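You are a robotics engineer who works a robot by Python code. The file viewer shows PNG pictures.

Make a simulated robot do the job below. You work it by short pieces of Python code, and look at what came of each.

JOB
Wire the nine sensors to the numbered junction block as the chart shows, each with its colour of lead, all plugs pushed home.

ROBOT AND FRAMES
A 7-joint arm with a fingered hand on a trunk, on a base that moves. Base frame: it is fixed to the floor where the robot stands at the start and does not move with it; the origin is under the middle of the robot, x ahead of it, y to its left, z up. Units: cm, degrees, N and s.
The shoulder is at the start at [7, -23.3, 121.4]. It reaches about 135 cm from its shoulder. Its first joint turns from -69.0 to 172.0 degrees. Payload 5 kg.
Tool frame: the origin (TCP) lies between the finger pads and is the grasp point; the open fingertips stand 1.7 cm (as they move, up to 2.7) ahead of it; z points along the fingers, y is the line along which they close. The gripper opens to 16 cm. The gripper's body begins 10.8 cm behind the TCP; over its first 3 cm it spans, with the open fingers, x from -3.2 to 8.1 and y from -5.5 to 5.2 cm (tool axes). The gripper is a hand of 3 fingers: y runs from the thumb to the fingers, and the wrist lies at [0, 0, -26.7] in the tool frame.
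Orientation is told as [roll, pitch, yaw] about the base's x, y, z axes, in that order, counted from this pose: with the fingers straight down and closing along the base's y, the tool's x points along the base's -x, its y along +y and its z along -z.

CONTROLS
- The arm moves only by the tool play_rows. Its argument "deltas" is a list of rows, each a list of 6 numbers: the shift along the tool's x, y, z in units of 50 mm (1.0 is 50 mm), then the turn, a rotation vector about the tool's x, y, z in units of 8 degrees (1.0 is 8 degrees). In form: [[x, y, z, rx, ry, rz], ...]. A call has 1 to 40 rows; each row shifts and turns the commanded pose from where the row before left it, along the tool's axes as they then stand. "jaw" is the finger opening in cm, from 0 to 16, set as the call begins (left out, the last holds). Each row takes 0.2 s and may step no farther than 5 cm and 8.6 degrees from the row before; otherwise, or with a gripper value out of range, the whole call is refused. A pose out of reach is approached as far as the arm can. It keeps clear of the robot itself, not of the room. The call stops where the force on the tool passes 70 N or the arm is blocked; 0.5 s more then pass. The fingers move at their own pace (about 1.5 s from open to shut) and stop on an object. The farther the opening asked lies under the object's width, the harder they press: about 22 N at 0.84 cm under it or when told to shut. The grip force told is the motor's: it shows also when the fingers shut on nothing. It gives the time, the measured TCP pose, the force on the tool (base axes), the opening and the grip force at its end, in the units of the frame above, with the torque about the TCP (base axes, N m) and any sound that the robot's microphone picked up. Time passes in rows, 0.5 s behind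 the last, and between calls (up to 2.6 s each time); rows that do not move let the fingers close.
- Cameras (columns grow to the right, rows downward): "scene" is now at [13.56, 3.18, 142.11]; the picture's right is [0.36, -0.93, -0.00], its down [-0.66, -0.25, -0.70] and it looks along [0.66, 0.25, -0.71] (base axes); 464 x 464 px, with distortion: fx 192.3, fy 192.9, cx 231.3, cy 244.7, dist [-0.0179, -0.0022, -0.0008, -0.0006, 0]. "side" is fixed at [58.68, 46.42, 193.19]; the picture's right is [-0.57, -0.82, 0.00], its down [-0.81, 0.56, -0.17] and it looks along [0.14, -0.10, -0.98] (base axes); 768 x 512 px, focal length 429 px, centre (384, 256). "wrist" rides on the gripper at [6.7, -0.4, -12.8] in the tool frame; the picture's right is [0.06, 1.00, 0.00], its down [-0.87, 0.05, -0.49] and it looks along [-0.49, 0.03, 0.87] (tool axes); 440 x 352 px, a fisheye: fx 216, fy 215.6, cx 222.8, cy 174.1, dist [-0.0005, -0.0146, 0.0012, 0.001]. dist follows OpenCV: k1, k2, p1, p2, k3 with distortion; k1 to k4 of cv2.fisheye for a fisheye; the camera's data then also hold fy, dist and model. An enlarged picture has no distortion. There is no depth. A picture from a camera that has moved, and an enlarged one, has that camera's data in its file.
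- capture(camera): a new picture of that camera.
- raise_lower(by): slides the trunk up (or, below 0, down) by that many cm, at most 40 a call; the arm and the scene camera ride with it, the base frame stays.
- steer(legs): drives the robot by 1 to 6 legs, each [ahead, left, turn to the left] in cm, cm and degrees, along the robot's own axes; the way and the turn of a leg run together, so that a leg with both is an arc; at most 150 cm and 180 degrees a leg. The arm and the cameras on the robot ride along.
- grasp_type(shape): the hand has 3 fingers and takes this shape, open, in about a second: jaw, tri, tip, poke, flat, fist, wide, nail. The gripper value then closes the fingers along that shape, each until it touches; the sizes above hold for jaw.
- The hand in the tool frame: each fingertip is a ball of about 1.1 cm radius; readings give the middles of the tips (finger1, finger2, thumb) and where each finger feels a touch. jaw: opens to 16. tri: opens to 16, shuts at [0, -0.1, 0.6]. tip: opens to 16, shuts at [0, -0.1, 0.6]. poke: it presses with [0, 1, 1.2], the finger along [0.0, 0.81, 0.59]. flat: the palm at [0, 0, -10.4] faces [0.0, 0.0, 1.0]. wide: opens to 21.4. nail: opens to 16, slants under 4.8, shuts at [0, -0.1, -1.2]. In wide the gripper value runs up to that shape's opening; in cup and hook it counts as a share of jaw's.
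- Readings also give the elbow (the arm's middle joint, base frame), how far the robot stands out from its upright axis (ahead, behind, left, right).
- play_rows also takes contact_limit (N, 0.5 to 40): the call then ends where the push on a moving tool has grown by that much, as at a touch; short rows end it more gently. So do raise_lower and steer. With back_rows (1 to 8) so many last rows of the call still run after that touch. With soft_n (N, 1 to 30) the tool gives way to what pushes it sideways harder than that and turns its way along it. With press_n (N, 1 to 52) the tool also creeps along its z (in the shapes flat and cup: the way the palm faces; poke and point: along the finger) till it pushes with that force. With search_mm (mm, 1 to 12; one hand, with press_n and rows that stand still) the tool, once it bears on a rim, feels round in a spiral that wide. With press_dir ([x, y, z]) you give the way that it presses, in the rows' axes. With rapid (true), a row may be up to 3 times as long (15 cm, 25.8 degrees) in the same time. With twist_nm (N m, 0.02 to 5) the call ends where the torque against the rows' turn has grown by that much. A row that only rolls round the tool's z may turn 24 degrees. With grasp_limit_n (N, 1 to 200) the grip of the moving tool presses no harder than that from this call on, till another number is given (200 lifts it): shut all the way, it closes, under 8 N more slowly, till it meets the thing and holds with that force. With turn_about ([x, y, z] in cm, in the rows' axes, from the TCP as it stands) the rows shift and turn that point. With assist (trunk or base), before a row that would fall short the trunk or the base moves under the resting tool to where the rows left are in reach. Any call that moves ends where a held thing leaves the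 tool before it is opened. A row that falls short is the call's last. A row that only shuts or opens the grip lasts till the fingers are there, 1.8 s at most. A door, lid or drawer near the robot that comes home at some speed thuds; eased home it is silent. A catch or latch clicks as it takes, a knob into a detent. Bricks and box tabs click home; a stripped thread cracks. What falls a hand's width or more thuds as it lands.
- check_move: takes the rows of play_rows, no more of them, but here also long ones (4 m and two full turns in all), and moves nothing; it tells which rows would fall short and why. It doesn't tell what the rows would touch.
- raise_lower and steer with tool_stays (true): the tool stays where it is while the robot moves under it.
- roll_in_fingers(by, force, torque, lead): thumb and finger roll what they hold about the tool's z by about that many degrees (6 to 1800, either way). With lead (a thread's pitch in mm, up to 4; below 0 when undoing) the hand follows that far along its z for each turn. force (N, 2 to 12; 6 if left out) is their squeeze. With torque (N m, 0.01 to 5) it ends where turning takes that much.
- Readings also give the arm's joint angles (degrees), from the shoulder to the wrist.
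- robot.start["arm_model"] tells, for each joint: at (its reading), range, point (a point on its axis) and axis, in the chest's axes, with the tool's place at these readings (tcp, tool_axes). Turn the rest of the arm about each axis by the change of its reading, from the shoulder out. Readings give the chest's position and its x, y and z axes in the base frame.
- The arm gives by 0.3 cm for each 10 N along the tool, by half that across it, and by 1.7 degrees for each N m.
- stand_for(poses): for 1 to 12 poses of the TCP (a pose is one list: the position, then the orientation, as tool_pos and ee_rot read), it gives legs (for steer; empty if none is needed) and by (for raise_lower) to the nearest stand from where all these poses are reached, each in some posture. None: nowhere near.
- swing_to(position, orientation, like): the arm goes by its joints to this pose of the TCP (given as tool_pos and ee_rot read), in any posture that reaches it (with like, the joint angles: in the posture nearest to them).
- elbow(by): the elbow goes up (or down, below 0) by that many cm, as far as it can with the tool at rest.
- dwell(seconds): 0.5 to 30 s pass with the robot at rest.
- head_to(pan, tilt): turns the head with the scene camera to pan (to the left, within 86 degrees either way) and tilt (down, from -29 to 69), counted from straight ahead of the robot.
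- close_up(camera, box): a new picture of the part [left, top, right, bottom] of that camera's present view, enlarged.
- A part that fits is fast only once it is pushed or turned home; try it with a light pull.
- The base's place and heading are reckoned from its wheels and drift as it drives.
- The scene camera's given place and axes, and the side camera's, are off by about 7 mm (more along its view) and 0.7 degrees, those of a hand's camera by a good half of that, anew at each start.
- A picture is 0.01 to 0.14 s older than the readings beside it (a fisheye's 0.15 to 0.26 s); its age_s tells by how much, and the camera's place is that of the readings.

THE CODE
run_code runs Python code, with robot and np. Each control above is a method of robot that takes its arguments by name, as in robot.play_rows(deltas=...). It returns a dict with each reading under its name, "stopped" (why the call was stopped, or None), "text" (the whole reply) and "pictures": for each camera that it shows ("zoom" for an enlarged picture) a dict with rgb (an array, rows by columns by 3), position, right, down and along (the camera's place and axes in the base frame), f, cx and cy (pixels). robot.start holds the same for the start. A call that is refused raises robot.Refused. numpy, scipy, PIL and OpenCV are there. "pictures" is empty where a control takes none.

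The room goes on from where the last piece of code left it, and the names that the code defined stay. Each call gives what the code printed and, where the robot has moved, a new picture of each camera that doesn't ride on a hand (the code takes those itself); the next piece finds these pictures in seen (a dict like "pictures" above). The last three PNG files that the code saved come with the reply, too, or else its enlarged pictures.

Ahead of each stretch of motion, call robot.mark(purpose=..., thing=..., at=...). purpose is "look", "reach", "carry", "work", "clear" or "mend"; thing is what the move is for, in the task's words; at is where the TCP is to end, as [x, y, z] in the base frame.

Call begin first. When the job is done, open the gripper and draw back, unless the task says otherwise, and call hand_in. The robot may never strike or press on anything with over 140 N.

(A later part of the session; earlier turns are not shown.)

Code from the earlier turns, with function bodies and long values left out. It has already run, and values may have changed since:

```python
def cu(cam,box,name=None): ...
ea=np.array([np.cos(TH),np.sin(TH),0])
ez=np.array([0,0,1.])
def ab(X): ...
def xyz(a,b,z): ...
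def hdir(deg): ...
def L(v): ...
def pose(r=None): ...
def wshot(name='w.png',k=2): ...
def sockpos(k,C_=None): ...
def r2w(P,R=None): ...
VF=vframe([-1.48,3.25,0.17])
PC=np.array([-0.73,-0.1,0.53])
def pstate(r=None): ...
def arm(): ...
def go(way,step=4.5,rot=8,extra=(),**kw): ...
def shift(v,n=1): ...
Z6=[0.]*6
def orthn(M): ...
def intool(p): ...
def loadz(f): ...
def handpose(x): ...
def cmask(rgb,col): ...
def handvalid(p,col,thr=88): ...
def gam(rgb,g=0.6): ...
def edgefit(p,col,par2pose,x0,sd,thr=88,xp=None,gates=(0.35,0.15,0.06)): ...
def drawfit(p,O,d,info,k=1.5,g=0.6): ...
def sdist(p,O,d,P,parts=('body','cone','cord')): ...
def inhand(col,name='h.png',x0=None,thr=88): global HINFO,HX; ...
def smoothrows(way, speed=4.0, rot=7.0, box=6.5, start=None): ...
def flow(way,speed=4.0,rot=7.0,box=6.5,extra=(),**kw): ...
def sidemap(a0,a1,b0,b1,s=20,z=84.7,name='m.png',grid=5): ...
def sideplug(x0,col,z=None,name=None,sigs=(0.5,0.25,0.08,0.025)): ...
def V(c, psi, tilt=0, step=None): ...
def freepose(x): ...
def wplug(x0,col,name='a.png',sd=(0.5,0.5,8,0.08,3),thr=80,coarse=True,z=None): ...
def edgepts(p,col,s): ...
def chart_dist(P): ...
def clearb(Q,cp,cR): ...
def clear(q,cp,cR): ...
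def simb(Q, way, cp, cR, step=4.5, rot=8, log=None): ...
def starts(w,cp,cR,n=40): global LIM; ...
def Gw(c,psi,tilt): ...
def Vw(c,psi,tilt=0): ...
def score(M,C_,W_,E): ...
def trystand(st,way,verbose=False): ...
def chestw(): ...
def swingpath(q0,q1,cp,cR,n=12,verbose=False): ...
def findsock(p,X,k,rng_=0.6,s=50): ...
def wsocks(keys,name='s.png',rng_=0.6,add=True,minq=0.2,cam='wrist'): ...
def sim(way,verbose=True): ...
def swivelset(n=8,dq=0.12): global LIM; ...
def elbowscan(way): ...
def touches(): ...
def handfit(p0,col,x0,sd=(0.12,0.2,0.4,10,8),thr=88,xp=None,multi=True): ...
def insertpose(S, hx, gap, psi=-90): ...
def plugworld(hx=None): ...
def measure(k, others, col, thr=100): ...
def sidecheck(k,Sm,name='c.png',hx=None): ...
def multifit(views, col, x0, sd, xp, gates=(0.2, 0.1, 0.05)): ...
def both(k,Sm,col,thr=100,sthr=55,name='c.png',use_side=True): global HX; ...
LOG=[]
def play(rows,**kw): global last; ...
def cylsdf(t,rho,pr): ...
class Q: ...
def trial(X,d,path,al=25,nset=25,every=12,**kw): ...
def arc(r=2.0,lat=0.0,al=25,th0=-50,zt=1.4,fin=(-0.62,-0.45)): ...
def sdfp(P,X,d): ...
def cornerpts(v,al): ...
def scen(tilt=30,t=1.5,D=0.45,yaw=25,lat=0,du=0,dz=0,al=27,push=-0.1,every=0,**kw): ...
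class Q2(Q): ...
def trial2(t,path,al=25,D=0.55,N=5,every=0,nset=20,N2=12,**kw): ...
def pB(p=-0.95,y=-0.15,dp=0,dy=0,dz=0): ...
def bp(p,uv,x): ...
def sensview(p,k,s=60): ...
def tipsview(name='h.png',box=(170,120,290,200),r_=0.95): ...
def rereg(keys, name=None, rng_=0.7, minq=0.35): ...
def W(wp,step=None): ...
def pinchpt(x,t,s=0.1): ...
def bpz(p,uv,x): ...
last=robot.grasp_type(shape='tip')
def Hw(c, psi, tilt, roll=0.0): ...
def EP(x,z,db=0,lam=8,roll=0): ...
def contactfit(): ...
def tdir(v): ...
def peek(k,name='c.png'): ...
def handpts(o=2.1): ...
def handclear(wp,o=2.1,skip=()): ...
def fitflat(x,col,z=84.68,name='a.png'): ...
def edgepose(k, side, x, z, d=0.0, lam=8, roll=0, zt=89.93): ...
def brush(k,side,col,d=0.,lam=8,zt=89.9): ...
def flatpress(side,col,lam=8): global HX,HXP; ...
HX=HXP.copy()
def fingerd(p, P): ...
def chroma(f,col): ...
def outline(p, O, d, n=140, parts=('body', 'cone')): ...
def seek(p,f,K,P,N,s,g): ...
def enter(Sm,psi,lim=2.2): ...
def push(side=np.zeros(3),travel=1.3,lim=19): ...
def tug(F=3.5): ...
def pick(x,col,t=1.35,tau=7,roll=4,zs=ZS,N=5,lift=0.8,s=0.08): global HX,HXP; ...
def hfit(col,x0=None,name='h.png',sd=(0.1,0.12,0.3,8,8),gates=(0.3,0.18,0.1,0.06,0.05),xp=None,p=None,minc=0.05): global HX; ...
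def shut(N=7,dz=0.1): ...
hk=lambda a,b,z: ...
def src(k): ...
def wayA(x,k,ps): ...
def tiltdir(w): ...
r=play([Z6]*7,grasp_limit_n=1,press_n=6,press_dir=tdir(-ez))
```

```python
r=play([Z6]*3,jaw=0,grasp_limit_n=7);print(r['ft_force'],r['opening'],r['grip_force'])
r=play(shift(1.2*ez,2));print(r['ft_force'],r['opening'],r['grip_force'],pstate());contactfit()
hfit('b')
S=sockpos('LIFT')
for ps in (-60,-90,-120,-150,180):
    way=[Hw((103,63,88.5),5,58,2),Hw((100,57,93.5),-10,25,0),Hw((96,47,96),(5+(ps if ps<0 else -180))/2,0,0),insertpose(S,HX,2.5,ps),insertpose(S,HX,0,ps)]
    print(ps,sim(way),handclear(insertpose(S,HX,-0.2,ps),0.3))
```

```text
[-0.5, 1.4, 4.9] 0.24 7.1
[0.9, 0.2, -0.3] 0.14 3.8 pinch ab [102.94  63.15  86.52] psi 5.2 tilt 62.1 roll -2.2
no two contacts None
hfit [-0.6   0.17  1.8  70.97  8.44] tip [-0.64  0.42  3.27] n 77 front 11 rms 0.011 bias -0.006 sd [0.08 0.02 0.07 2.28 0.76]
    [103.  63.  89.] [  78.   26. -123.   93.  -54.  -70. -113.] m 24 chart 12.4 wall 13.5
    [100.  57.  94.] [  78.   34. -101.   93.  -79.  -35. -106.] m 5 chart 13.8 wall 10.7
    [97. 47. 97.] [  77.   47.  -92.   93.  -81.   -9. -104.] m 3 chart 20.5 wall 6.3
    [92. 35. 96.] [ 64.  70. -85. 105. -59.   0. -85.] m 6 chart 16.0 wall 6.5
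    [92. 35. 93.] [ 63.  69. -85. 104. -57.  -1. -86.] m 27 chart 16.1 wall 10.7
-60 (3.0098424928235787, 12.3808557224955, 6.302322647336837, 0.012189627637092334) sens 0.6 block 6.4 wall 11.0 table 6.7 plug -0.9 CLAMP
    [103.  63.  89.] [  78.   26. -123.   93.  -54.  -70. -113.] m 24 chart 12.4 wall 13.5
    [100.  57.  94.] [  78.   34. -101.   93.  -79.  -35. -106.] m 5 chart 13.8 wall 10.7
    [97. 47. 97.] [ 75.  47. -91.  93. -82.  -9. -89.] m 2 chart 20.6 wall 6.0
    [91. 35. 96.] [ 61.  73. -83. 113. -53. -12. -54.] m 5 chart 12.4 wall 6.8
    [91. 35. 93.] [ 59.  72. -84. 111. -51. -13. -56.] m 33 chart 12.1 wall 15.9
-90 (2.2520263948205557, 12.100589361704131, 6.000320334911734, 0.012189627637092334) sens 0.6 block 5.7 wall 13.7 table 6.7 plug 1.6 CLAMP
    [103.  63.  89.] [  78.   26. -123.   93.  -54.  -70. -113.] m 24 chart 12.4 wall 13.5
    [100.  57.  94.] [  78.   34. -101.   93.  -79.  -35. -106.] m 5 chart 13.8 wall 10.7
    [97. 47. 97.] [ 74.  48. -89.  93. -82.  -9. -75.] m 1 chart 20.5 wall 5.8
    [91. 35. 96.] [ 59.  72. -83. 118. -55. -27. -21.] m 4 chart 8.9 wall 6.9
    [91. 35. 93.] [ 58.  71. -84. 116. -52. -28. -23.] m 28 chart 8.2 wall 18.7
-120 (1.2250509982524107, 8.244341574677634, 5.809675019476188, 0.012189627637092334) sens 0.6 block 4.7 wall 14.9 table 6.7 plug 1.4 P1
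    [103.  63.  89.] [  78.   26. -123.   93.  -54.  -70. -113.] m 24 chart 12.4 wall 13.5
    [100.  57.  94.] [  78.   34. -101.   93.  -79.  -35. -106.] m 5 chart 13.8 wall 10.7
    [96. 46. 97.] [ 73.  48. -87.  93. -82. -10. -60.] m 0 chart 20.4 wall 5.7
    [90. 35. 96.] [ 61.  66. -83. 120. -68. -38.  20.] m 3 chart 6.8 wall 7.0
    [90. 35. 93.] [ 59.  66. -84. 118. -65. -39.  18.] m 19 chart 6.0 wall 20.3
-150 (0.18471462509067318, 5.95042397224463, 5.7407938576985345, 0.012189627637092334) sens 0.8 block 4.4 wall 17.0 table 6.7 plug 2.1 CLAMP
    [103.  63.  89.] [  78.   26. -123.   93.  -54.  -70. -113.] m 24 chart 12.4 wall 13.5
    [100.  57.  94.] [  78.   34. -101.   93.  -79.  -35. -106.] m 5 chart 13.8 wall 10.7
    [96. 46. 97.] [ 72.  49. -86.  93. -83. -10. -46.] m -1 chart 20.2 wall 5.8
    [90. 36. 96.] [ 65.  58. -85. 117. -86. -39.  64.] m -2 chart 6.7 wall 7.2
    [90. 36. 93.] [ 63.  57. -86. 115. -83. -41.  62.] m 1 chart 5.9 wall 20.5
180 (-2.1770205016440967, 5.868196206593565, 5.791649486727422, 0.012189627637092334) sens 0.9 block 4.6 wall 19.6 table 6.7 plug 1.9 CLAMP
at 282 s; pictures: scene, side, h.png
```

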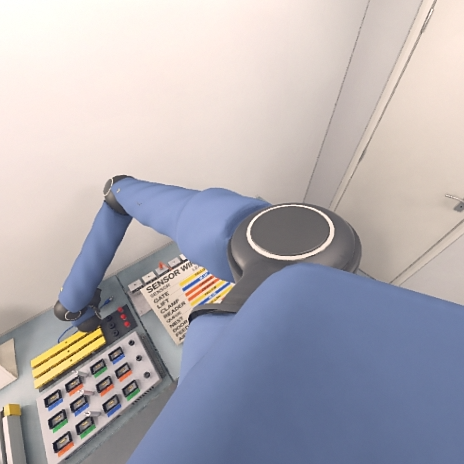

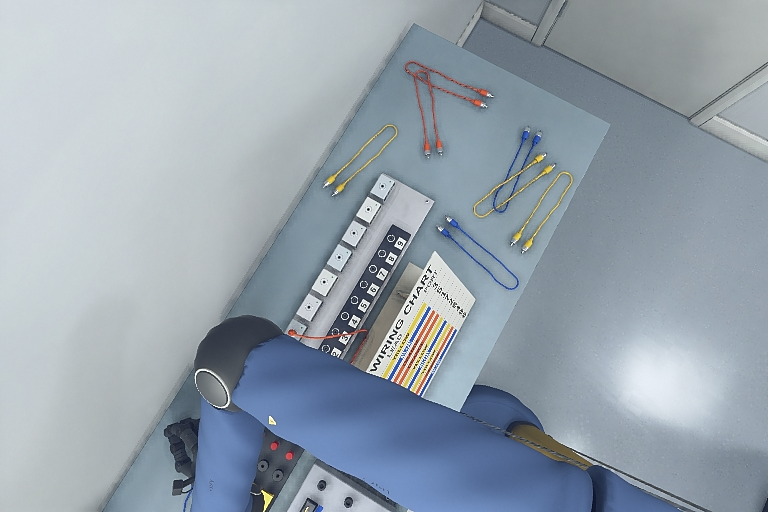

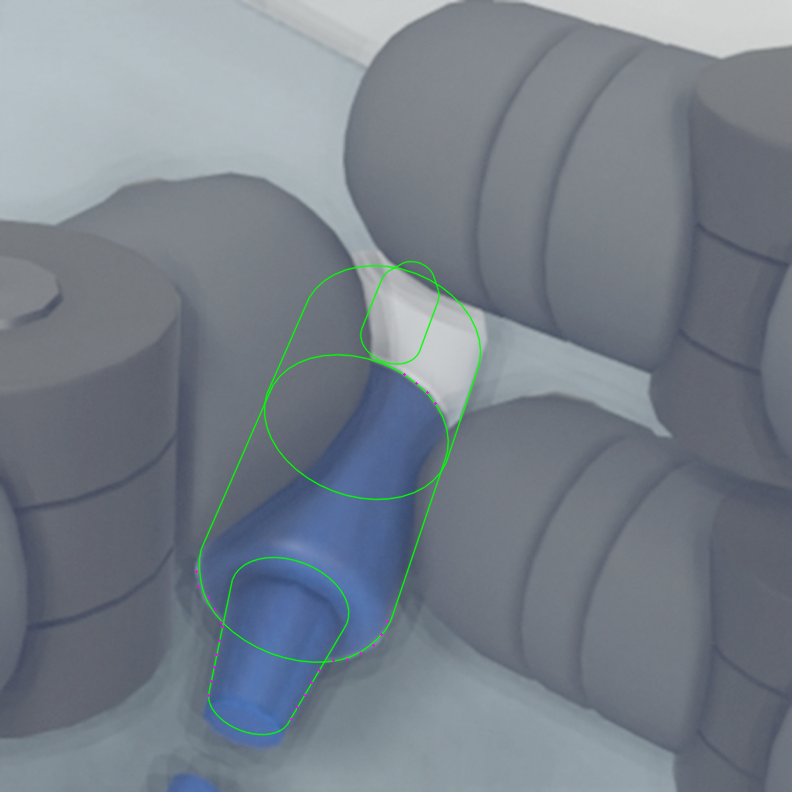

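```python
print(last['text'])
cu('wrist',[160,110,300,250],'a.png');wshot()
```

```text
time: 281.5
tool_pos: [66.86, 99.73, 87.4]
ee_rot: [36.8, 54.1, -109.1]
ft_force: [0.9, 0.2, -0.3]
torque: [0.04, 0.0, 0.0]
opening: 0.14
grip_force: 3.8
shape: tip
fingertips: [[1.55, 0.79, 0.49], [-1.48, 1.02, 0.53], [0.01, -1.15, 0.56]]
joint angles: [76.6, 23.8, -125.2, 90.5, -51.0, -74.9, -111.9]
elbow: [64.52, 62.2, 137.03]
joints allow a turn about the tool's z of: [360.0, -90.0]
trunk travel left (down, up): [-90.6, 3.4]
robot x, y, heading: [-4.74, 42.78, 52.3]
stands out: [91.5, 28.0, 28.0, 53.5]
chest position: [-4.0, 43.43, 151.5]
chest axes: [[0.6097, 0.7926, -0.0048], [-0.7926, 0.6097, 0.0032], [0.0055, 0.0019, 1.0]]
head pan, tilt: [-67.9, 47.9]
at 282 s; pictures: a.png, w.png
```

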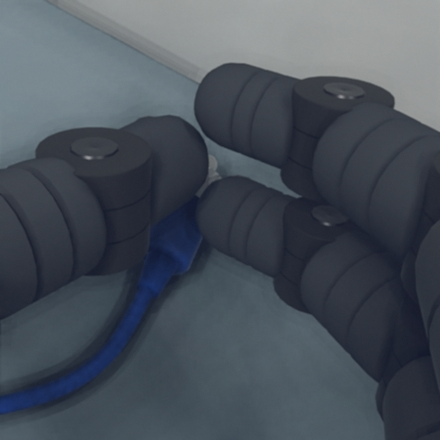

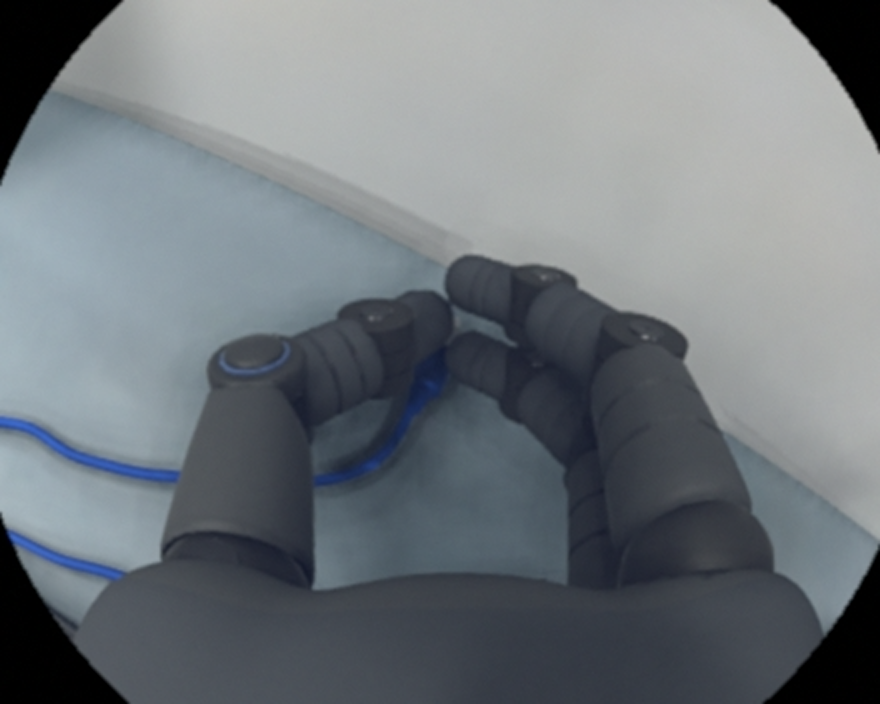

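```python
def dl(r):
    T=np.array(r['fingertips']);tc=r.get('touch')
    if not tc or tc[1] is None or tc[2] is None: return None
    nf=np.array(tc[1])-T[1];nt=np.array(tc[2])-T[2];lf,lt=np.linalg.norm(nf),np.linalg.norm(nt);nf/=lf;nt/=lt
    return 90-np.degrees(np.arccos(nf@nt))/2,lf,lt,np.linalg.norm(T[1]-T[2]),nf,nt
for i,r in enumerate(LOG):
    d=dl(r);P,R=pose(r);V_=R@VF;c=P+R@PC
    tl_=np.degrees(np.arccos(-V_[2,2]))
    print(i,'t%.0f'%r['time'],r.get('shape'),'z%.2f tilt%.0f'%(c[2],tl_),'op',r['opening'],'g',r['grip_force'],'Fz',r['ft_force'][2],'' if d is None else 'del %.0f r %.2f %.2f dist %.2f nf %s nt %s'%(d[0],d[1],d[2],d[3],d[4].round(2),d[5].round(2)),'f1' if r.get('touch') and r['touch'][0] else '')
```

```text
0 t148 tip z94.52 tilt28 op 2.2 g 0.1 Fz 0.0  
1 t150 tip z91.72 tilt28 op 2.09 g 0.1 Fz 2.5  
2 t151 tip z94.00 tilt0 op 2.09 g 0.2 Fz 0.1  
3 t155 nail z94.02 tilt0 op 2.49 g 0.1 Fz 0.3  
4 t159 tip z94.02 tilt0 op 2.11 g 0.0 Fz -0.2  
5 t161 tip z91.64 tilt12 op 2.12 g 0.1 Fz 0.6  
6 t162 tip z91.45 tilt13 op 2.14 g 0.1 Fz 1.8  
7 t164 tip z91.58 tilt13 op 0.37 g 5.0 Fz 3.4 del 47 r 0.87 0.99 dist 2.93 nf [-0.14 -0.49  0.86] nt [-0.54  0.74  0.41] f1
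8 t164 tip z91.83 tilt13 op 0.31 g 5.5 Fz 0.4 del 23 r 0.88 0.98 dist 2.93 nf [ 0.34 -0.85  0.4 ] nt [-0.52  0.78  0.36] f1
9 t167 tip z90.12 tilt8 op 0.19 g 3.0 Fz 0.5 del 41 r 0.88 1.17 dist 2.56 nf [-0.02 -0.93  0.36] nt [-0.94  0.26  0.2 ] 
10 t169 tip z89.68 tilt8 op 0.05 g 5.4 Fz 0.9 del 37 r 0.96 0.93 dist 2.56 nf [ 0.   -0.98  0.18] nt [-0.91  0.32  0.25] 
11 t171 tip z89.75 tilt8 op 0.05 g 3.2 Fz 0.4 del 34 r 0.78 1.08 dist 2.69 nf [-0.08 -1.   -0.04] nt [-0.86  0.43  0.27] 
12 t172 tip z89.65 tilt8 op 0.51 g 0.0 Fz -0.9 del 20 r 0.81 1.07 dist 3.23 nf [ 0.14 -0.93  0.33] nt [-0.75  0.64 -0.16] 
13 t173 tip z89.64 tilt8 op 0.36 g 0.0 Fz -1.1 del 20 r 0.91 0.89 dist 3.16 nf [ 0.13 -0.98  0.16] nt [-0.73  0.68  0.  ] 
14 t174 tip z89.63 tilt8 op 0.23 g 5.1 Fz 0.1 del 20 r 0.85 0.92 dist 3.16 nf [ 0.14 -0.99  0.07] nt [-0.74  0.67  0.07] 
15 t176 tip z93.92 tilt10 op 0.28 g 5.1 Fz 0.7 del 24 r 0.81 0.89 dist 3.06 nf [ 0.09 -1.    0.04] nt [-0.78  0.62  0.09] 
16 t179 tip z92.79 tilt10 op 0.29 g 4.3 Fz -0.6 del 23 r 0.85 1.01 dist 3.19 nf [ 0.09 -1.   -0.02] nt [-0.77  0.63  0.1 ] 
17 t181 tip z92.64 tilt10 op 0.19 g 13.8 Fz 2.1 del 16 r 0.85 0.76 dist 2.95 nf [ 0.23 -0.97 -0.02] nt [-0.71  0.7  -0.07] 
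18 t188 tip z91.85 tilt10 op 0.13 g 22.0 Fz 12.1 del 11 r 0.87 0.70 dist 2.89 nf [ 0.26 -0.96  0.02] nt [-0.56  0.82  0.16] 
19 t189 tip z92.08 tilt10 op 0.07 g 21.9 Fz 0.0 del 6 r 0.81 0.56 dist 2.89 nf [ 0.27 -0.96 -0.04] nt [-0.41  0.89  0.2 ] 
20 t190 tip z92.18 tilt10 op 0.05 g 22.2 Fz -5.5 del 9 r 0.68 0.63 dist 2.90 nf [ 0.21 -0.98  0.06] nt [-0.38  0.9   0.19] 
21 t192 tip z92.22 tilt10 op 2.07 g 0.0 Fz 1.0  
22 t197 tip z88.97 tilt8 op 2.07 g 0.0 Fz 0.1  
23 t200 tip z85.36 tilt8 op 2.13 g 0.0 Fz 0.8  
24 t202 tip z85.39 tilt8 op 0.5 g 4.0 Fz 1.4 del 22 r 0.77 0.96 dist 3.06 nf [ 0.17 -0.97  0.16] nt [-0.42  0.74  0.52] f1
25 t202 tip z86.28 tilt8 op 0.48 g 4.8 Fz -0.1 del 26 r 0.89 1.13 dist 3.15 nf [ 0.36 -0.86  0.37] nt [-0.4   0.76  0.51] f1
26 t206 tip z92.19 tilt8 op 0.48 g 5.1 Fz 0.0 del 32 r 0.95 1.12 dist 3.00 nf [ 0.36 -0.86  0.37] nt [-0.34  0.67  0.66] f1
27 t209 tip z89.52 tilt8 op 0.46 g 2.8 Fz 0.6 del 24 r 0.70 0.95 dist 2.82 nf [ 0.11 -0.99 -0.09] nt [-0.82  0.56  0.15] 
28 t210 tip z89.53 tilt8 op 0.53 g 2.1 Fz -0.9 del 33 r 0.83 0.64 dist 3.15 nf [ 0.21 -0.98 -0.05] nt [-0.97  0.22 -0.09] 
29 t215 tip z91.27 tilt10 op 0.53 g 4.9 Fz -0.8 del 18 r 0.85 0.82 dist 3.12 nf [ 0.16 -0.98 -0.14] nt [-0.68  0.68  0.27] 
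30 t217 tip z89.99 tilt8 op 0.53 g 5.3 Fz 2.4 del 17 r 0.86 0.89 dist 3.05 nf [ 0.29 -0.96 -0.03] nt [-0.79  0.62  0.04] 
31 t219 tip z89.16 tilt8 op 0.34 g 21.8 Fz 16.7 del 10 r 0.72 0.74 dist 2.84 nf [ 0.37 -0.93 -0.03] nt [-0.65  0.75  0.11] 
32 t220 tip z89.36 tilt8 op 0.13 g 21.8 Fz -7.7 del 16 r 0.69 0.63 dist 2.88 nf [ 0.2  -0.96 -0.17] nt [-0.67  0.74 -0.05] 
33 t222 tip z89.36 tilt8 op 1.44 g 0.1 Fz 0.6  
34 t226 tip z88.88 tilt8 op 1.42 g 0.0 Fz -0.1  
35 t229 tip z85.34 tilt7 op 1.5 g 0.1 Fz -0.3  
36 t230 tip z85.39 tilt8 op 0.45 g 5.1 Fz 3.2 del 20 r 0.87 0.94 dist 3.11 nf [ 0.33 -0.91  0.25] nt [-0.34  0.84  0.42] f1
37 t231 tip z86.14 tilt8 op 0.41 g 4.5 Fz -0.2 del 23 r 0.85 1.02 dist 3.11 nf [ 0.34 -0.9   0.27] nt [-0.39  0.77  0.51] f1
38 t233 tip z92.49 tilt2 op 0.03 g 4.5 Fz -0.1  
39 t236 tip z88.85 tilt5 op 2.09 g 0.1 Fz -0.4  
40 t238 tip z85.87 tilt5 op 2.15 g 0.1 Fz 0.3  
41 t240 tip z85.95 tilt6 op 2.16 g 0.0 Fz 1.7  
42 t242 tip z85.46 tilt7 op 2.14 g 0.0 Fz 1.4  
43 t243 tip z85.41 tilt7 op 0.65 g 5.4 Fz 0.9 del 17 r 0.94 1.01 dist 3.19 nf [ 0.29 -0.94  0.16] nt [-0.32  0.86  0.41] f1
44 t244 tip z85.62 tilt7 op 0.58 g 7.8 Fz 0.0 del 21 r 0.91 1.06 dist 3.13 nf [ 0.37 -0.87  0.33] nt [-0.43  0.81  0.4 ] f1
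45 t248 tip z85.76 tilt8 op 0.51 g 4.6 Fz 0.4 del 24 r 0.82 1.00 dist 3.09 nf [ 0.32 -0.87  0.38] nt [-0.56  0.73  0.4 ] f1
46 t250 tip z92.59 tilt3 op 0.02 g 7.1 Fz -0.1  
47 t253 tip z88.00 tilt8 op 2.32 g 0.0 Fz -0.4  
48 t256 tip z85.59 tilt8 op 2.34 g 0.1 Fz -0.1  
49 t258 tip z85.49 tilt8 op 2.35 g 0.1 Fz 1.7  
50 t261 tip z85.59 tilt8 op 2.35 g 0.1 Fz 3.1  
51 t264 tip z87.47 tilt8 op 1.57 g 0.0 Fz -0.1  
52 t266 tip z85.42 tilt13 op 1.64 g 0.0 Fz 0.6  
53 t267 tip z85.48 tilt13 op 0.34 g 5.2 Fz 2.2 del 37 r 0.89 1.06 dist 3.11 nf [-0.15 -0.74  0.65] nt [-0.32  0.84  0.44] f1
54 t270 tip z85.48 tilt12 op 0.34 g 4.6 Fz 0.4 del 27 r 0.92 1.02 dist 2.97 nf [ 0.13 -0.93  0.34] nt [-0.24  0.81  0.54] f1
55 t274 tip z85.73 tilt37 op 0.3 g 5.1 Fz 3.1 del 35 r 0.91 1.08 dist 2.81 nf [ 0.13 -0.87  0.48] nt [-0.73  0.52  0.44] 
56 t276 tip z85.70 tilt62 op 0.31 g 2.1 Fz 0.8 del 31 r 0.96 1.01 dist 2.93 nf [ 0.   -0.94  0.34] nt [-0.75  0.59  0.3 ] 
57 t278 tip z85.57 tilt62 op 0.26 g 0.7 Fz 3.2 del 24 r 0.97 0.95 dist 3.11 nf [ 0.07 -0.99  0.12] nt [-0.71  0.66  0.26] 
58 t280 tip z85.41 tilt62 op 0.28 g 1.2 Fz 5.3 del 31 r 0.93 1.08 dist 3.12 nf [ 0.03 -0.97  0.22] nt [-0.79  0.52  0.33] 
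59 t281 tip z85.38 tilt62 op 0.24 g 7.1 Fz 4.9 del 26 r 0.96 0.97 dist 3.04 nf [ 0.14 -0.96  0.25] nt [-0.79  0.58  0.22] 
60 t282 tip z86.52 tilt62 op 0.14 g 3.8 Fz -0.3
at 282 s; pictures: none, as the robot has not moved
```

```python
robot.mark(purpose='mend',thing='blue plug for LIFT',at=L(W(Hw((102.3,63,86),0,17,2))[0]))
way=[Hw((102.7,63.05,87.6),3,45,2),Hw((102.3,63.05,87.6),2,17,2)]
print(sim(way))
flow([W(w) for w in way],box=2,jaw=0.9)
xb=fitflat([104.6,63.1,0],'b');wshot()
```

```text
[103.  63.  88.] [  79.   28. -118.   91.  -57.  -55. -115.] m 24 chart 12.1 wall 12.0
    [103.  63.  88.] [  81.   30. -111.   82.  -61.  -21. -126.] m 23 chart 17.6 wall 7.0
(22.795292522989538, 12.111119694457049, 6.9983206287347315, 0.007149948626494052)
rows 9
t 283.9 stopped: None
  tool_pos [66.96, 99.62, 88.29] | ee_rot [8.2, 15.4, -128.2] | ft_force [-0.5, 0.2, 0.4] | torque [0.01, -0.02, -0.02] | opening 0.82 | grip_force 0.0 | fingertips [[1.55, 1.48, 0.66], [-1.49, 1.58, 0.52], [-0.02, -1.54, 0.58]] | joint angles [81.4, 29.7, -111.2, 82.9, -61.4, -22.0, -125.1] | elbow [67.96, 59.02, 142.86]
  * joints allow a turn about the tool's z of [310.0, -60.0]
   pinch ab [102.32  62.96  87.58] psi 2.0 tilt 17.4 roll -1.7 elbow ab [ 87.  26. 143.] chart 23.1 wall 7.2
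wrist fit [105.29  62.17 -11.66  84.68  -0.21] n 232 rms 0.018 sd [0.01 0.01 0.2  0.   0.33]
at 285 s; pictures: scene, side, a.png, w.png
```

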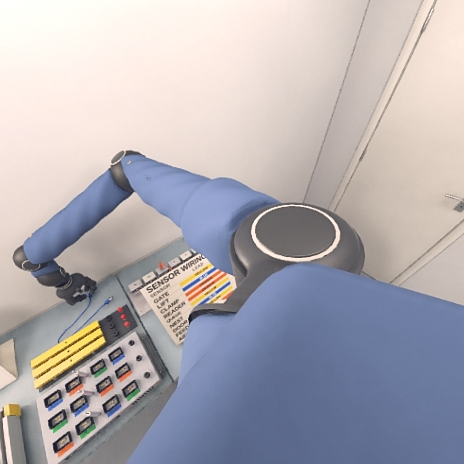

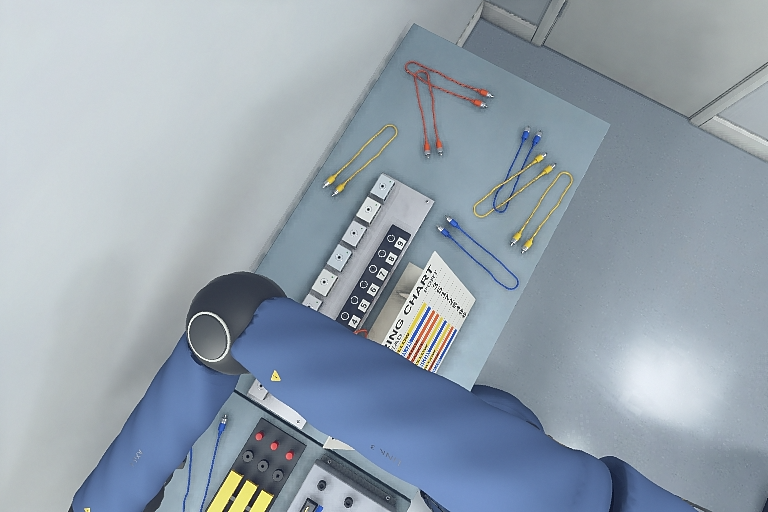

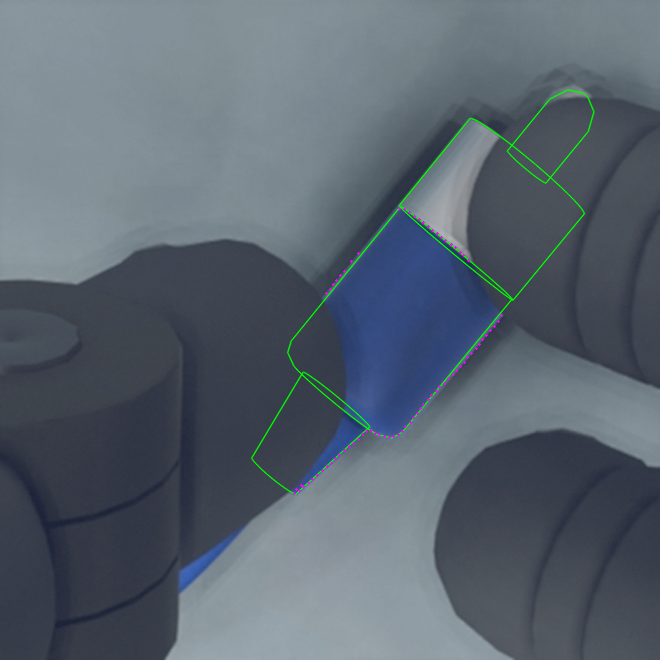

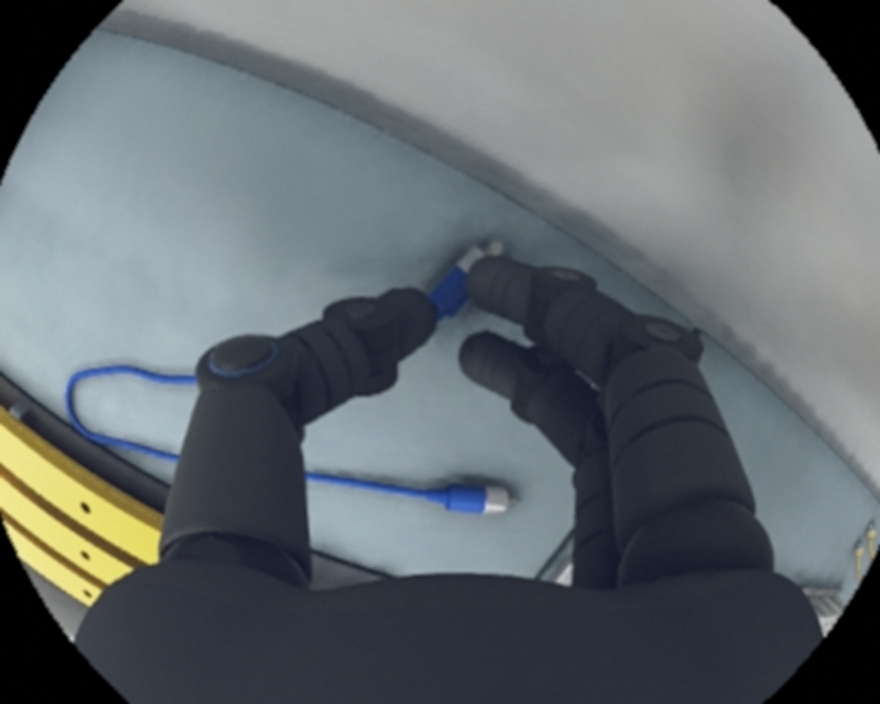

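```python
NC=np.array([-0.45,-0.25,1.25])
def tipsj(j): return np.array([[1.5,1.05+j/2,0.58],[-1.5,1.08+j/2,0.6],[0,-(1.18+j/2),0.53]])
def tippose(x,h,tN=0.2,tau=17,dpsi=8,roll=2,j=1.1,s=0.0,v=False):
    # hand pose with finger1's nail corner h over the top of the lying plug x, tN behind its face; plug centred between thumb and finger2
    R=Hw((0,0,0),x[2]+dpsi,tau,roll)[1];T=tipsj(j);f=hdir(x[2]);l=hdir(x[2]-90);F=xyz(x[0],x[1],84.68)
    m=R@((T[1]+T[2])/2);n=R@(T[0]+NC)
    P=F+f*(-tN-n@f)+l*(s-0.04-m@l)+ez*(0.73+h-n[2])
    if v:
        for nm,q in (('f1',T[0]),('f2',T[1]),('th',T[2]),('nail',T[0]+NC)): X=P+R@q-F;print('   ',nm,'t %.2f lat %.2f h %.2f'%(-X@f,X@l,X[2]+0.73))
    return P,R
xb=xb[:3].copy();w=tippose(xb,0,v=True);print(sim([w]),handclear(w,1.1))
go([W(tippose(xb,0.55),0.6),W(tippose(xb,-0.7),0.18)],rot=4,jaw=1.1,contact_limit=2.0);touches()
x2=fitflat(xb,'b')
```

```text
f1 t 0.07 lat 0.19 h 2.81
    f2 t 2.48 lat 1.78 h 2.01
    th t 2.99 lat -1.86 h 2.03
    nail t 0.20 lat 0.18 h 1.46
    [103.  63.  87.] [  80.   28. -111.   80.  -62.  -22. -121.] m 22 chart 22.4 wall 6.6
(21.872640930165094, 22.39775066308236, 6.639809910991019, 0.002428129345084547) sens 13.3 block 26.5 wall 4.4 table 1.0 plug 28.2 CLAMP
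t 287.4 stopped: stopped in row 7: the force on the tool changed by as much as was asked; the commanded pose now lies on the row's line, as far along as the tool got
  tool_pos [67.35, 99.57, 86.67] | ee_rot [7.5, 15.2, -134.3] | ft_force [0.3, 0.2, 0.0] | torque [-0.03, -0.01, 0.02] | opening 1.04 | grip_force 0.2 | fingertips [[1.47, 1.59, 0.64], [-1.45, 1.57, 0.64], [0.07, -1.7, 0.56]] | joint angles [79.8, 28.7, -110.3, 80.1, -62.3, -21.8, -120.6] | elbow [67.39, 59.36, 141.38]
  * joints allow a turn about the tool's z of [310.0, -70.0]
  * stopped in row 7 the force on the tool changed by as much as was asked; the commanded pose now lies on the row's line, as far along as the tool got
   pinch ab [102.63  62.82  85.96] psi -3.9 tilt 16.9 roll -2.3 elbow ab [ 86.  26. 141.] chart 22.5 wall 6.8
   touch [] tips [array([105.19,  61.98,  86.64]), array([102.55,  61.  ,  85.88]), array([102.85,  64.59,  85.94])]
wrist fit [105.81  62.43 -14.99  84.68   0.1 ] n 198 rms 0.014 sd [0.   0.01 0.17 0.   0.27]
at 287 s; pictures: scene, side, a.png
```

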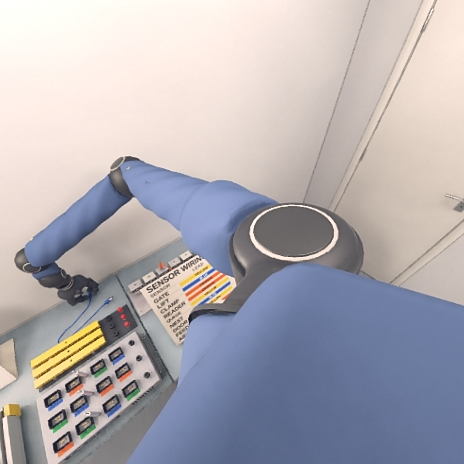

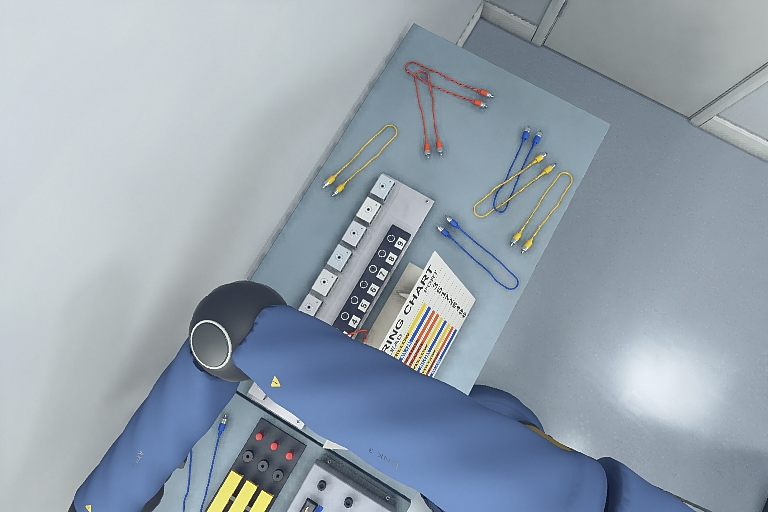

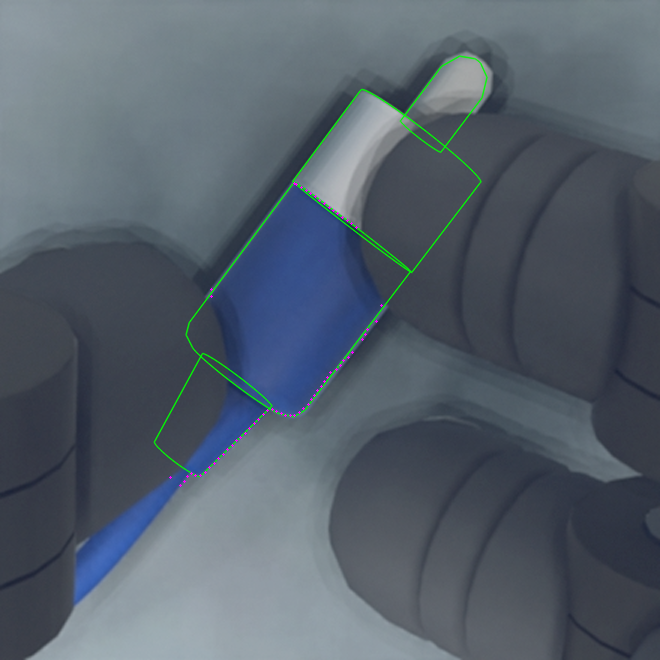

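```python
x3=fitflat(x2[:3],'b');print(pstate())
x4=wplug(list(x3[:3])+[84.68,0],'b',thr=60,sd=(0.5,0.5,8,0.5,0.3),name=None)
def padpose(x,h,t1=0.1,lat=0.78,tau=12,roll=2,j=1.1,v=False,zp=84.68):
    # finger1's pad h over its seat on the flank of the lying plug x (centre t1 behind the face, lat to the side); plug centred between thumb and finger2
    T=tipsj(j);f=hdir(x[2]);l=hdir(x[2]-90);F=xyz(x[0],x[1],zp);dp=0.
    for it in range(4):
        R=Hw((0,0,0),x[2]+dp,tau,roll)[1];m=R@((T[1]+T[2])/2);n=R@T[0];dp+=np.degrees(((n-m)@l-0.04-lat)/2.65)
    P=F+f*(-t1-n@f)+l*(-0.04-m@l)+ez*(np.sqrt(1.68**2-lat**2)+h-n[2])
    if v:
        print('   dpsi %.1f'%dp)
        for nm,q in (('f1',T[0]),('f2',T[1]),('th',T[2]),('nail',T[0]+NC),('nail front',T[0]+NC*[-1,1,1])): X=P+R@q-F;print('   ',nm,'t %.2f lat %.2f h %.2f'%(-X@f,X@l,X[2]+0.73))
    return P,R
w=padpose(x3,0,v=True);print(sim([w]),handclear(w,1.1))
```

```text
wrist fit [105.95  62.84  -3.57  84.68  -0.15] n 112 rms 0.030 sd [0.01 0.02 0.37 0.   0.35]
pinch ab [102.63  62.82  85.96] psi -3.9 tilt 16.9 roll -2.3
wrist fit [105.81  62.43 -14.98  84.67   0.14] n 191 rms 0.014 sd [0.01 0.01 0.17 0.05 0.32]
   dpsi -5.0
    f1 t 0.10 lat 0.78 h 2.22
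    f2 t 2.87 lat 1.79 h 1.65
    th t 2.55 lat -1.87 h 1.67
    nail t 0.34 lat 0.73 h 0.89
    nail front t -0.50 lat 0.44 h 1.05
    [104.  63.  86.] [  79.   27. -109.   74.  -64.  -16. -120.] m 20 chart 23.3 wall 4.9
(19.78597539466618, 23.263410457295812, 4.887021640465591, 0.0047166405630965375) sens 13.9 block 27.0 wall 2.2 table 0.7 plug 28.7 CLAMP
at 287 s; pictures: a.png
```

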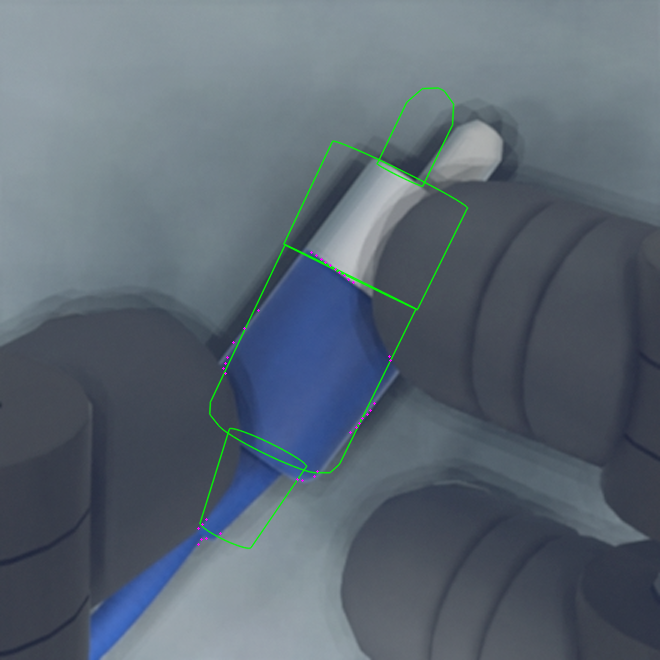

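```python
xb=x4[:3].copy();kw=dict(t1=0.05,lat=0.86,tau=11)
w=padpose(xb,0,v=True,**kw)
P,R=r2w(*pose())
go([W((P+0.45*ez,R),0.6),W(padpose(xb,0.9,**kw),0.7),W(padpose(xb,0.35,**kw),0.4),W(padpose(xb,-0.5,**kw),0.17)],rot=6,contact_limit=2.5);touches()
print('target pinch',ab(w[0]+w[1]@PC))
x2=wplug(list(xb)+[84.68,0],'b',thr=60,sd=(0.5,0.5,8,0.003,0.3),coarse=False)
```

```text
dpsi -6.8
    f1 t 0.05 lat 0.86 h 2.17
    f2 t 2.85 lat 1.79 h 1.65
    th t 2.43 lat -1.87 h 1.67
    nail t 0.31 lat 0.80 h 0.85
    nail front t -0.54 lat 0.53 h 1.00
t 290.2 stopped: stopped in row 12: the force on the tool changed by as much as was asked; the commanded pose now lies on the row's line, as far along as the tool got
  tool_pos [67.84, 99.97, 86.3] | ee_rot [5.2, 9.4, -152.5] | ft_force [0.3, -0.6, 0.7] | torque [0.0, 0.0, -0.01] | opening 1.02 | grip_force 0.0 | fingertips [[1.47, 1.59, 0.64], [-1.45, 1.57, 0.64], [0.07, -1.7, 0.56]] | joint angles [77.9, 26.3, -105.8, 71.7, -68.4, -14.8, -108.2] | elbow [65.94, 61.8, 139.48]
  * touch [[1.61, 1.03, 1.41], None, None]
  * joints allow a turn about the tool's z of [290.0, -80.0]
  * stopped in row 12 the force on the tool changed by as much as was asked; the commanded pose now lies on the row's line, as far along as the tool got
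   pinch ab [103.15  63.17  85.65] psi -21.9 tilt 10.7 roll -1.9 elbow ab [ 86.  29. 139.] chart 23.5 wall 4.6
   touch [array([105.63,  62.08,  85.27]), None, None] tips [array([105.38,  61.58,  86.05]), array([102.51,  61.46,  85.57]), array([103.89,  64.79,  85.61])]
target pinch [103.29  63.2   85.64]
wrist fit [105.83  62.29 -14.98  84.68   0.29] n 273 rms 0.017 sd [0.01 0.01 0.15 0.   0.42]
at 290 s; pictures: scene, side, a.png
```

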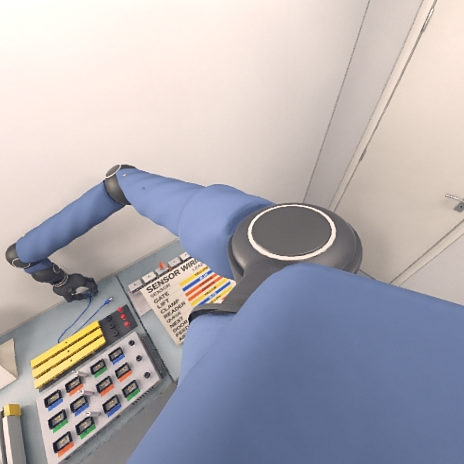

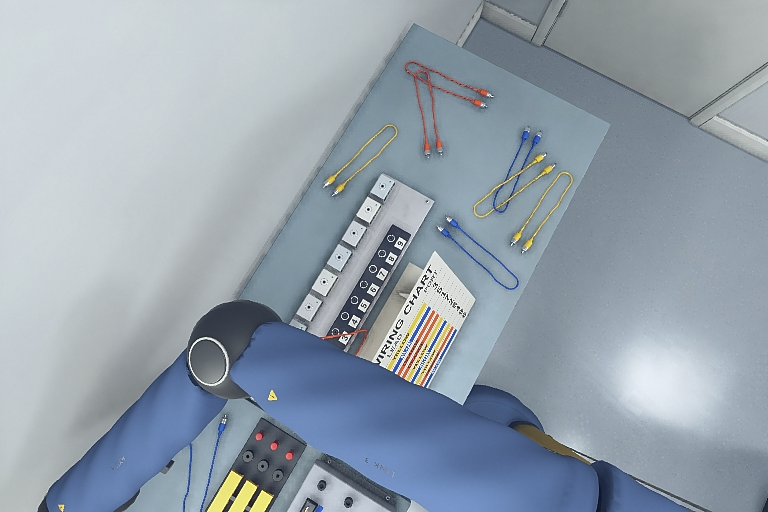

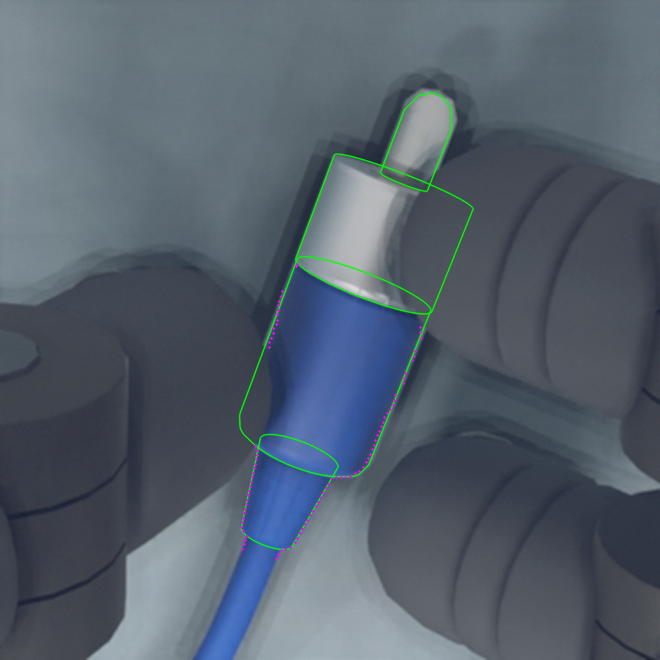

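```python
xb=x2[:3].copy()
r=play([Z6]*2+shift(0.6*hdir(xb[2]),5),press_n=3,press_dir=tdir(-ez));print(r['stopped'],ab(np.array(r['ft_force'])),pstate());touches()
hfit('b',x0=np.array([-0.4,0.15,2.5,25,-7.]),sd=(0.4,0.2,0.3,12,8))
```

```text
None [-1.18 -1.11  2.3 ] pinch ab [103.7   63.08  85.62] psi -21.9 tilt 10.7 roll -1.9
   touch [array([106.  ,  62.02,  85.24]), None, None] tips [array([105.94,  61.48,  86.02]), array([103.06,  61.37,  85.54]), array([104.44,  64.7 ,  85.58])]
hfit [-0.5   0.23  2.7  24.41 -8.63] tip [2.2  0.79 2.43] n 155 front 73 rms 0.007 bias 0.001 sd [0.14 0.04 0.01 1.4  0.43]
at 292 s; pictures: scene, side, h.png
```

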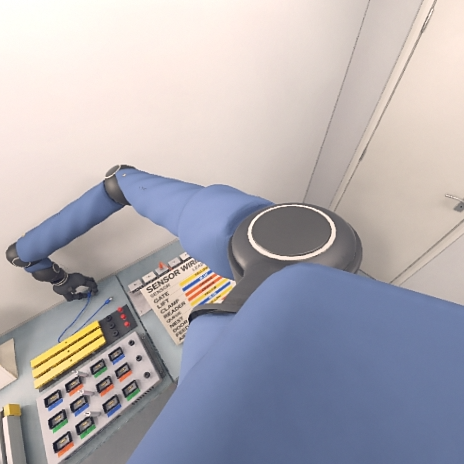

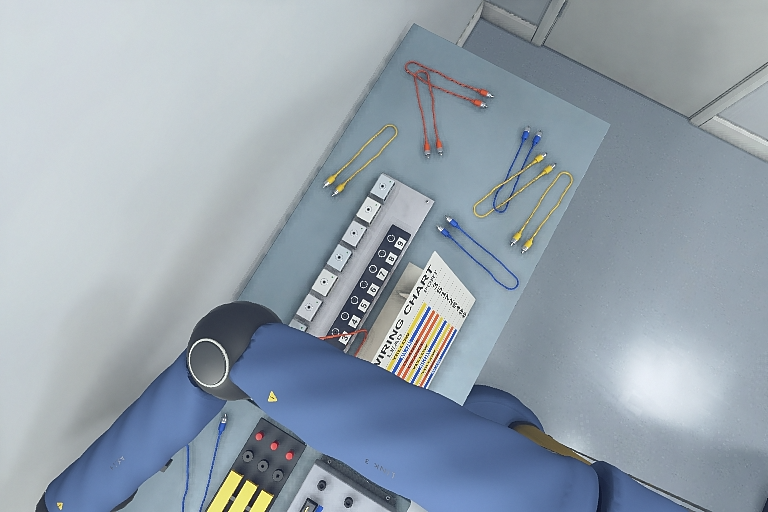

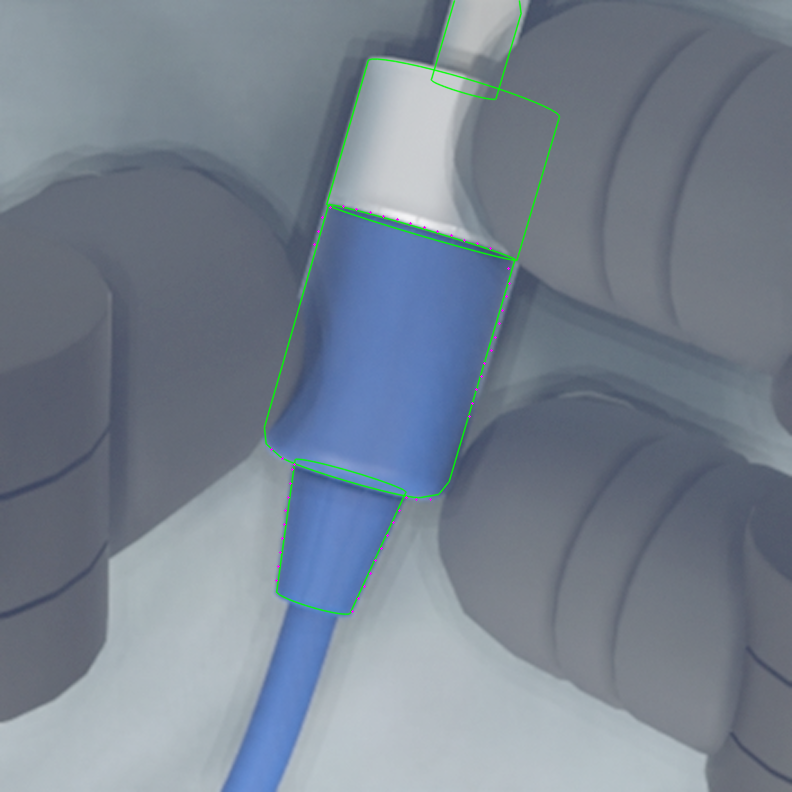

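```python
r=play(shift(0.4*hdir(xb[2]),4),press_n=3,press_dir=tdir(-ez));print(r['stopped'],ab(np.array(r['ft_force'])),pstate());touches()
hfit('b',x0=np.array([-0.1,0.2,2.5,35,-8.]),sd=(0.4,0.2,0.3,12,8))
```

```text
None [-0.21 -0.68  1.2 ] pinch ab [104.11  62.86  85.54] psi -21.9 tilt 10.7 roll -1.9
   touch [array([106.23,  61.85,  85.23]), None, array([104.58,  63.4 ,  85.43])] tips [array([106.35,  61.27,  85.94]), array([103.47,  61.16,  85.46]), array([104.85,  64.59,  85.57])]
hfit [-0.29  0.27  2.52 31.64 -8.33] tip [1.89 0.74 2.54] n 165 front 81 rms 0.009 bias 0.002 sd [0.13 0.04 0.02 1.08 0.37]
at 294 s; pictures: scene, side, h.png
```

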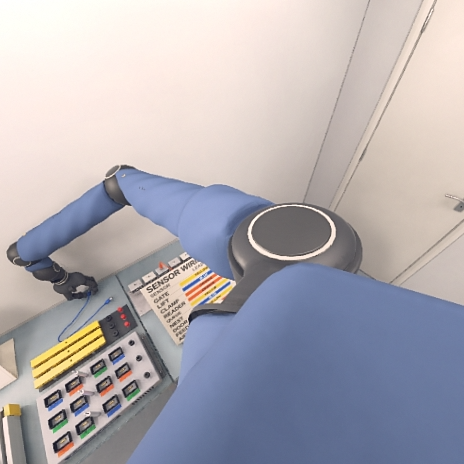

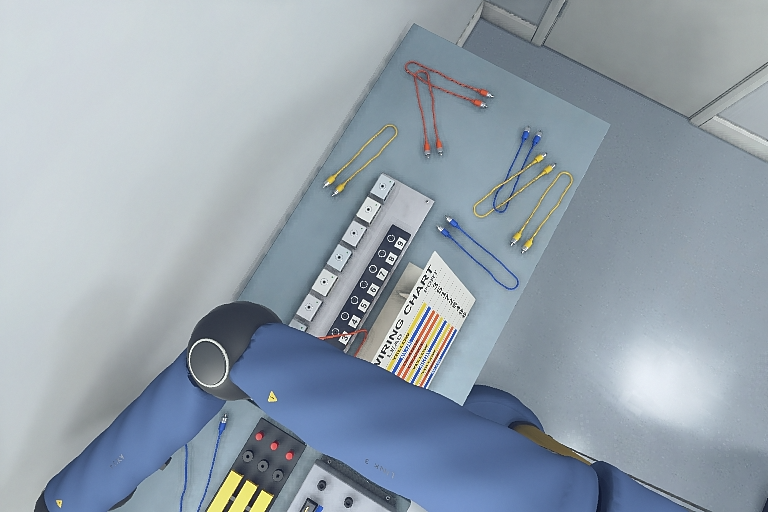

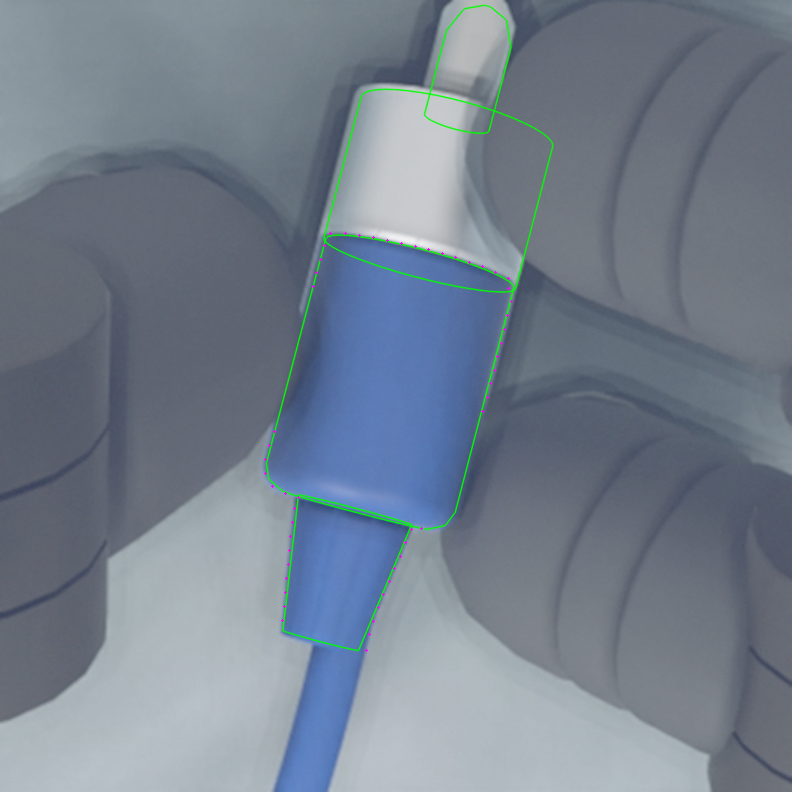

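```python
r=play([Z6]*4,jaw=0,grasp_limit_n=5);print(r['ft_force'],r['opening'],r['grip_force']);touches();contactfit()
hfit('b',name='a.png',sd=(0.3,0.2,0.3,12,8))
if r['opening']>0.2 or dl(r):
    r=play(shift(1.0*ez-0.6*ea,2));print(r['ft_force'],r['opening'],r['grip_force'],pstate());touches();contactfit();hfit('b',sd=(0.3,0.2,0.3,12,8))
```

```text
[-0.5, -0.7, 1.1] 0.9 4.9
   touch [array([106.25,  62.02,  85.26]), array([103.54,  62.06,  85.47]), array([104.59,  63.41,  85.5 ])] tips [array([106.37,  61.31,  85.96]), array([103.33,  61.22,  85.47]), array([104.85,  64.37,  85.56])]
   contacts: r 0.86 0.99 delta 2 centre [-0.8   0.    0.58] off [-0.01  0.06  0.05] dir [0.87 0.24 0.44] tipdist 3.50
hfit [ -0.24   0.27   2.46  31.13 -11.78] tip [1.94 0.56 2.41] n 159 front 66 rms 0.015 bias -0.000 sd [0.14 0.04 0.02 0.73 0.37]
[0.5, 0.3, -0.1] 0.9 4.9 pinch ab [103.5   62.95  86.55] psi -21.9 tilt 10.8 roll -1.9
   touch [array([105.64,  62.16,  86.33]), array([102.93,  62.19,  86.58]), array([103.99,  63.62,  86.55])] tips [array([105.75,  61.41,  87.  ]), array([102.71,  61.32,  86.51]), array([104.22,  64.47,  86.6 ])]
   contacts: r 0.90 0.89 delta 1 centre [-0.78 -0.06  0.51] off [-0.01 -0.   -0.02] dir [-0.78 -0.31  0.54] tipdist 3.50
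hfit [ -0.28   0.26   2.49  31.21 -12.36] tip [1.95 0.5  2.46] n 160 front 66 rms 0.019 bias 0.000 sd [0.14 0.04 0.02 1.82 0.66]
at 296 s; pictures: scene, side, a.png, h.png
```

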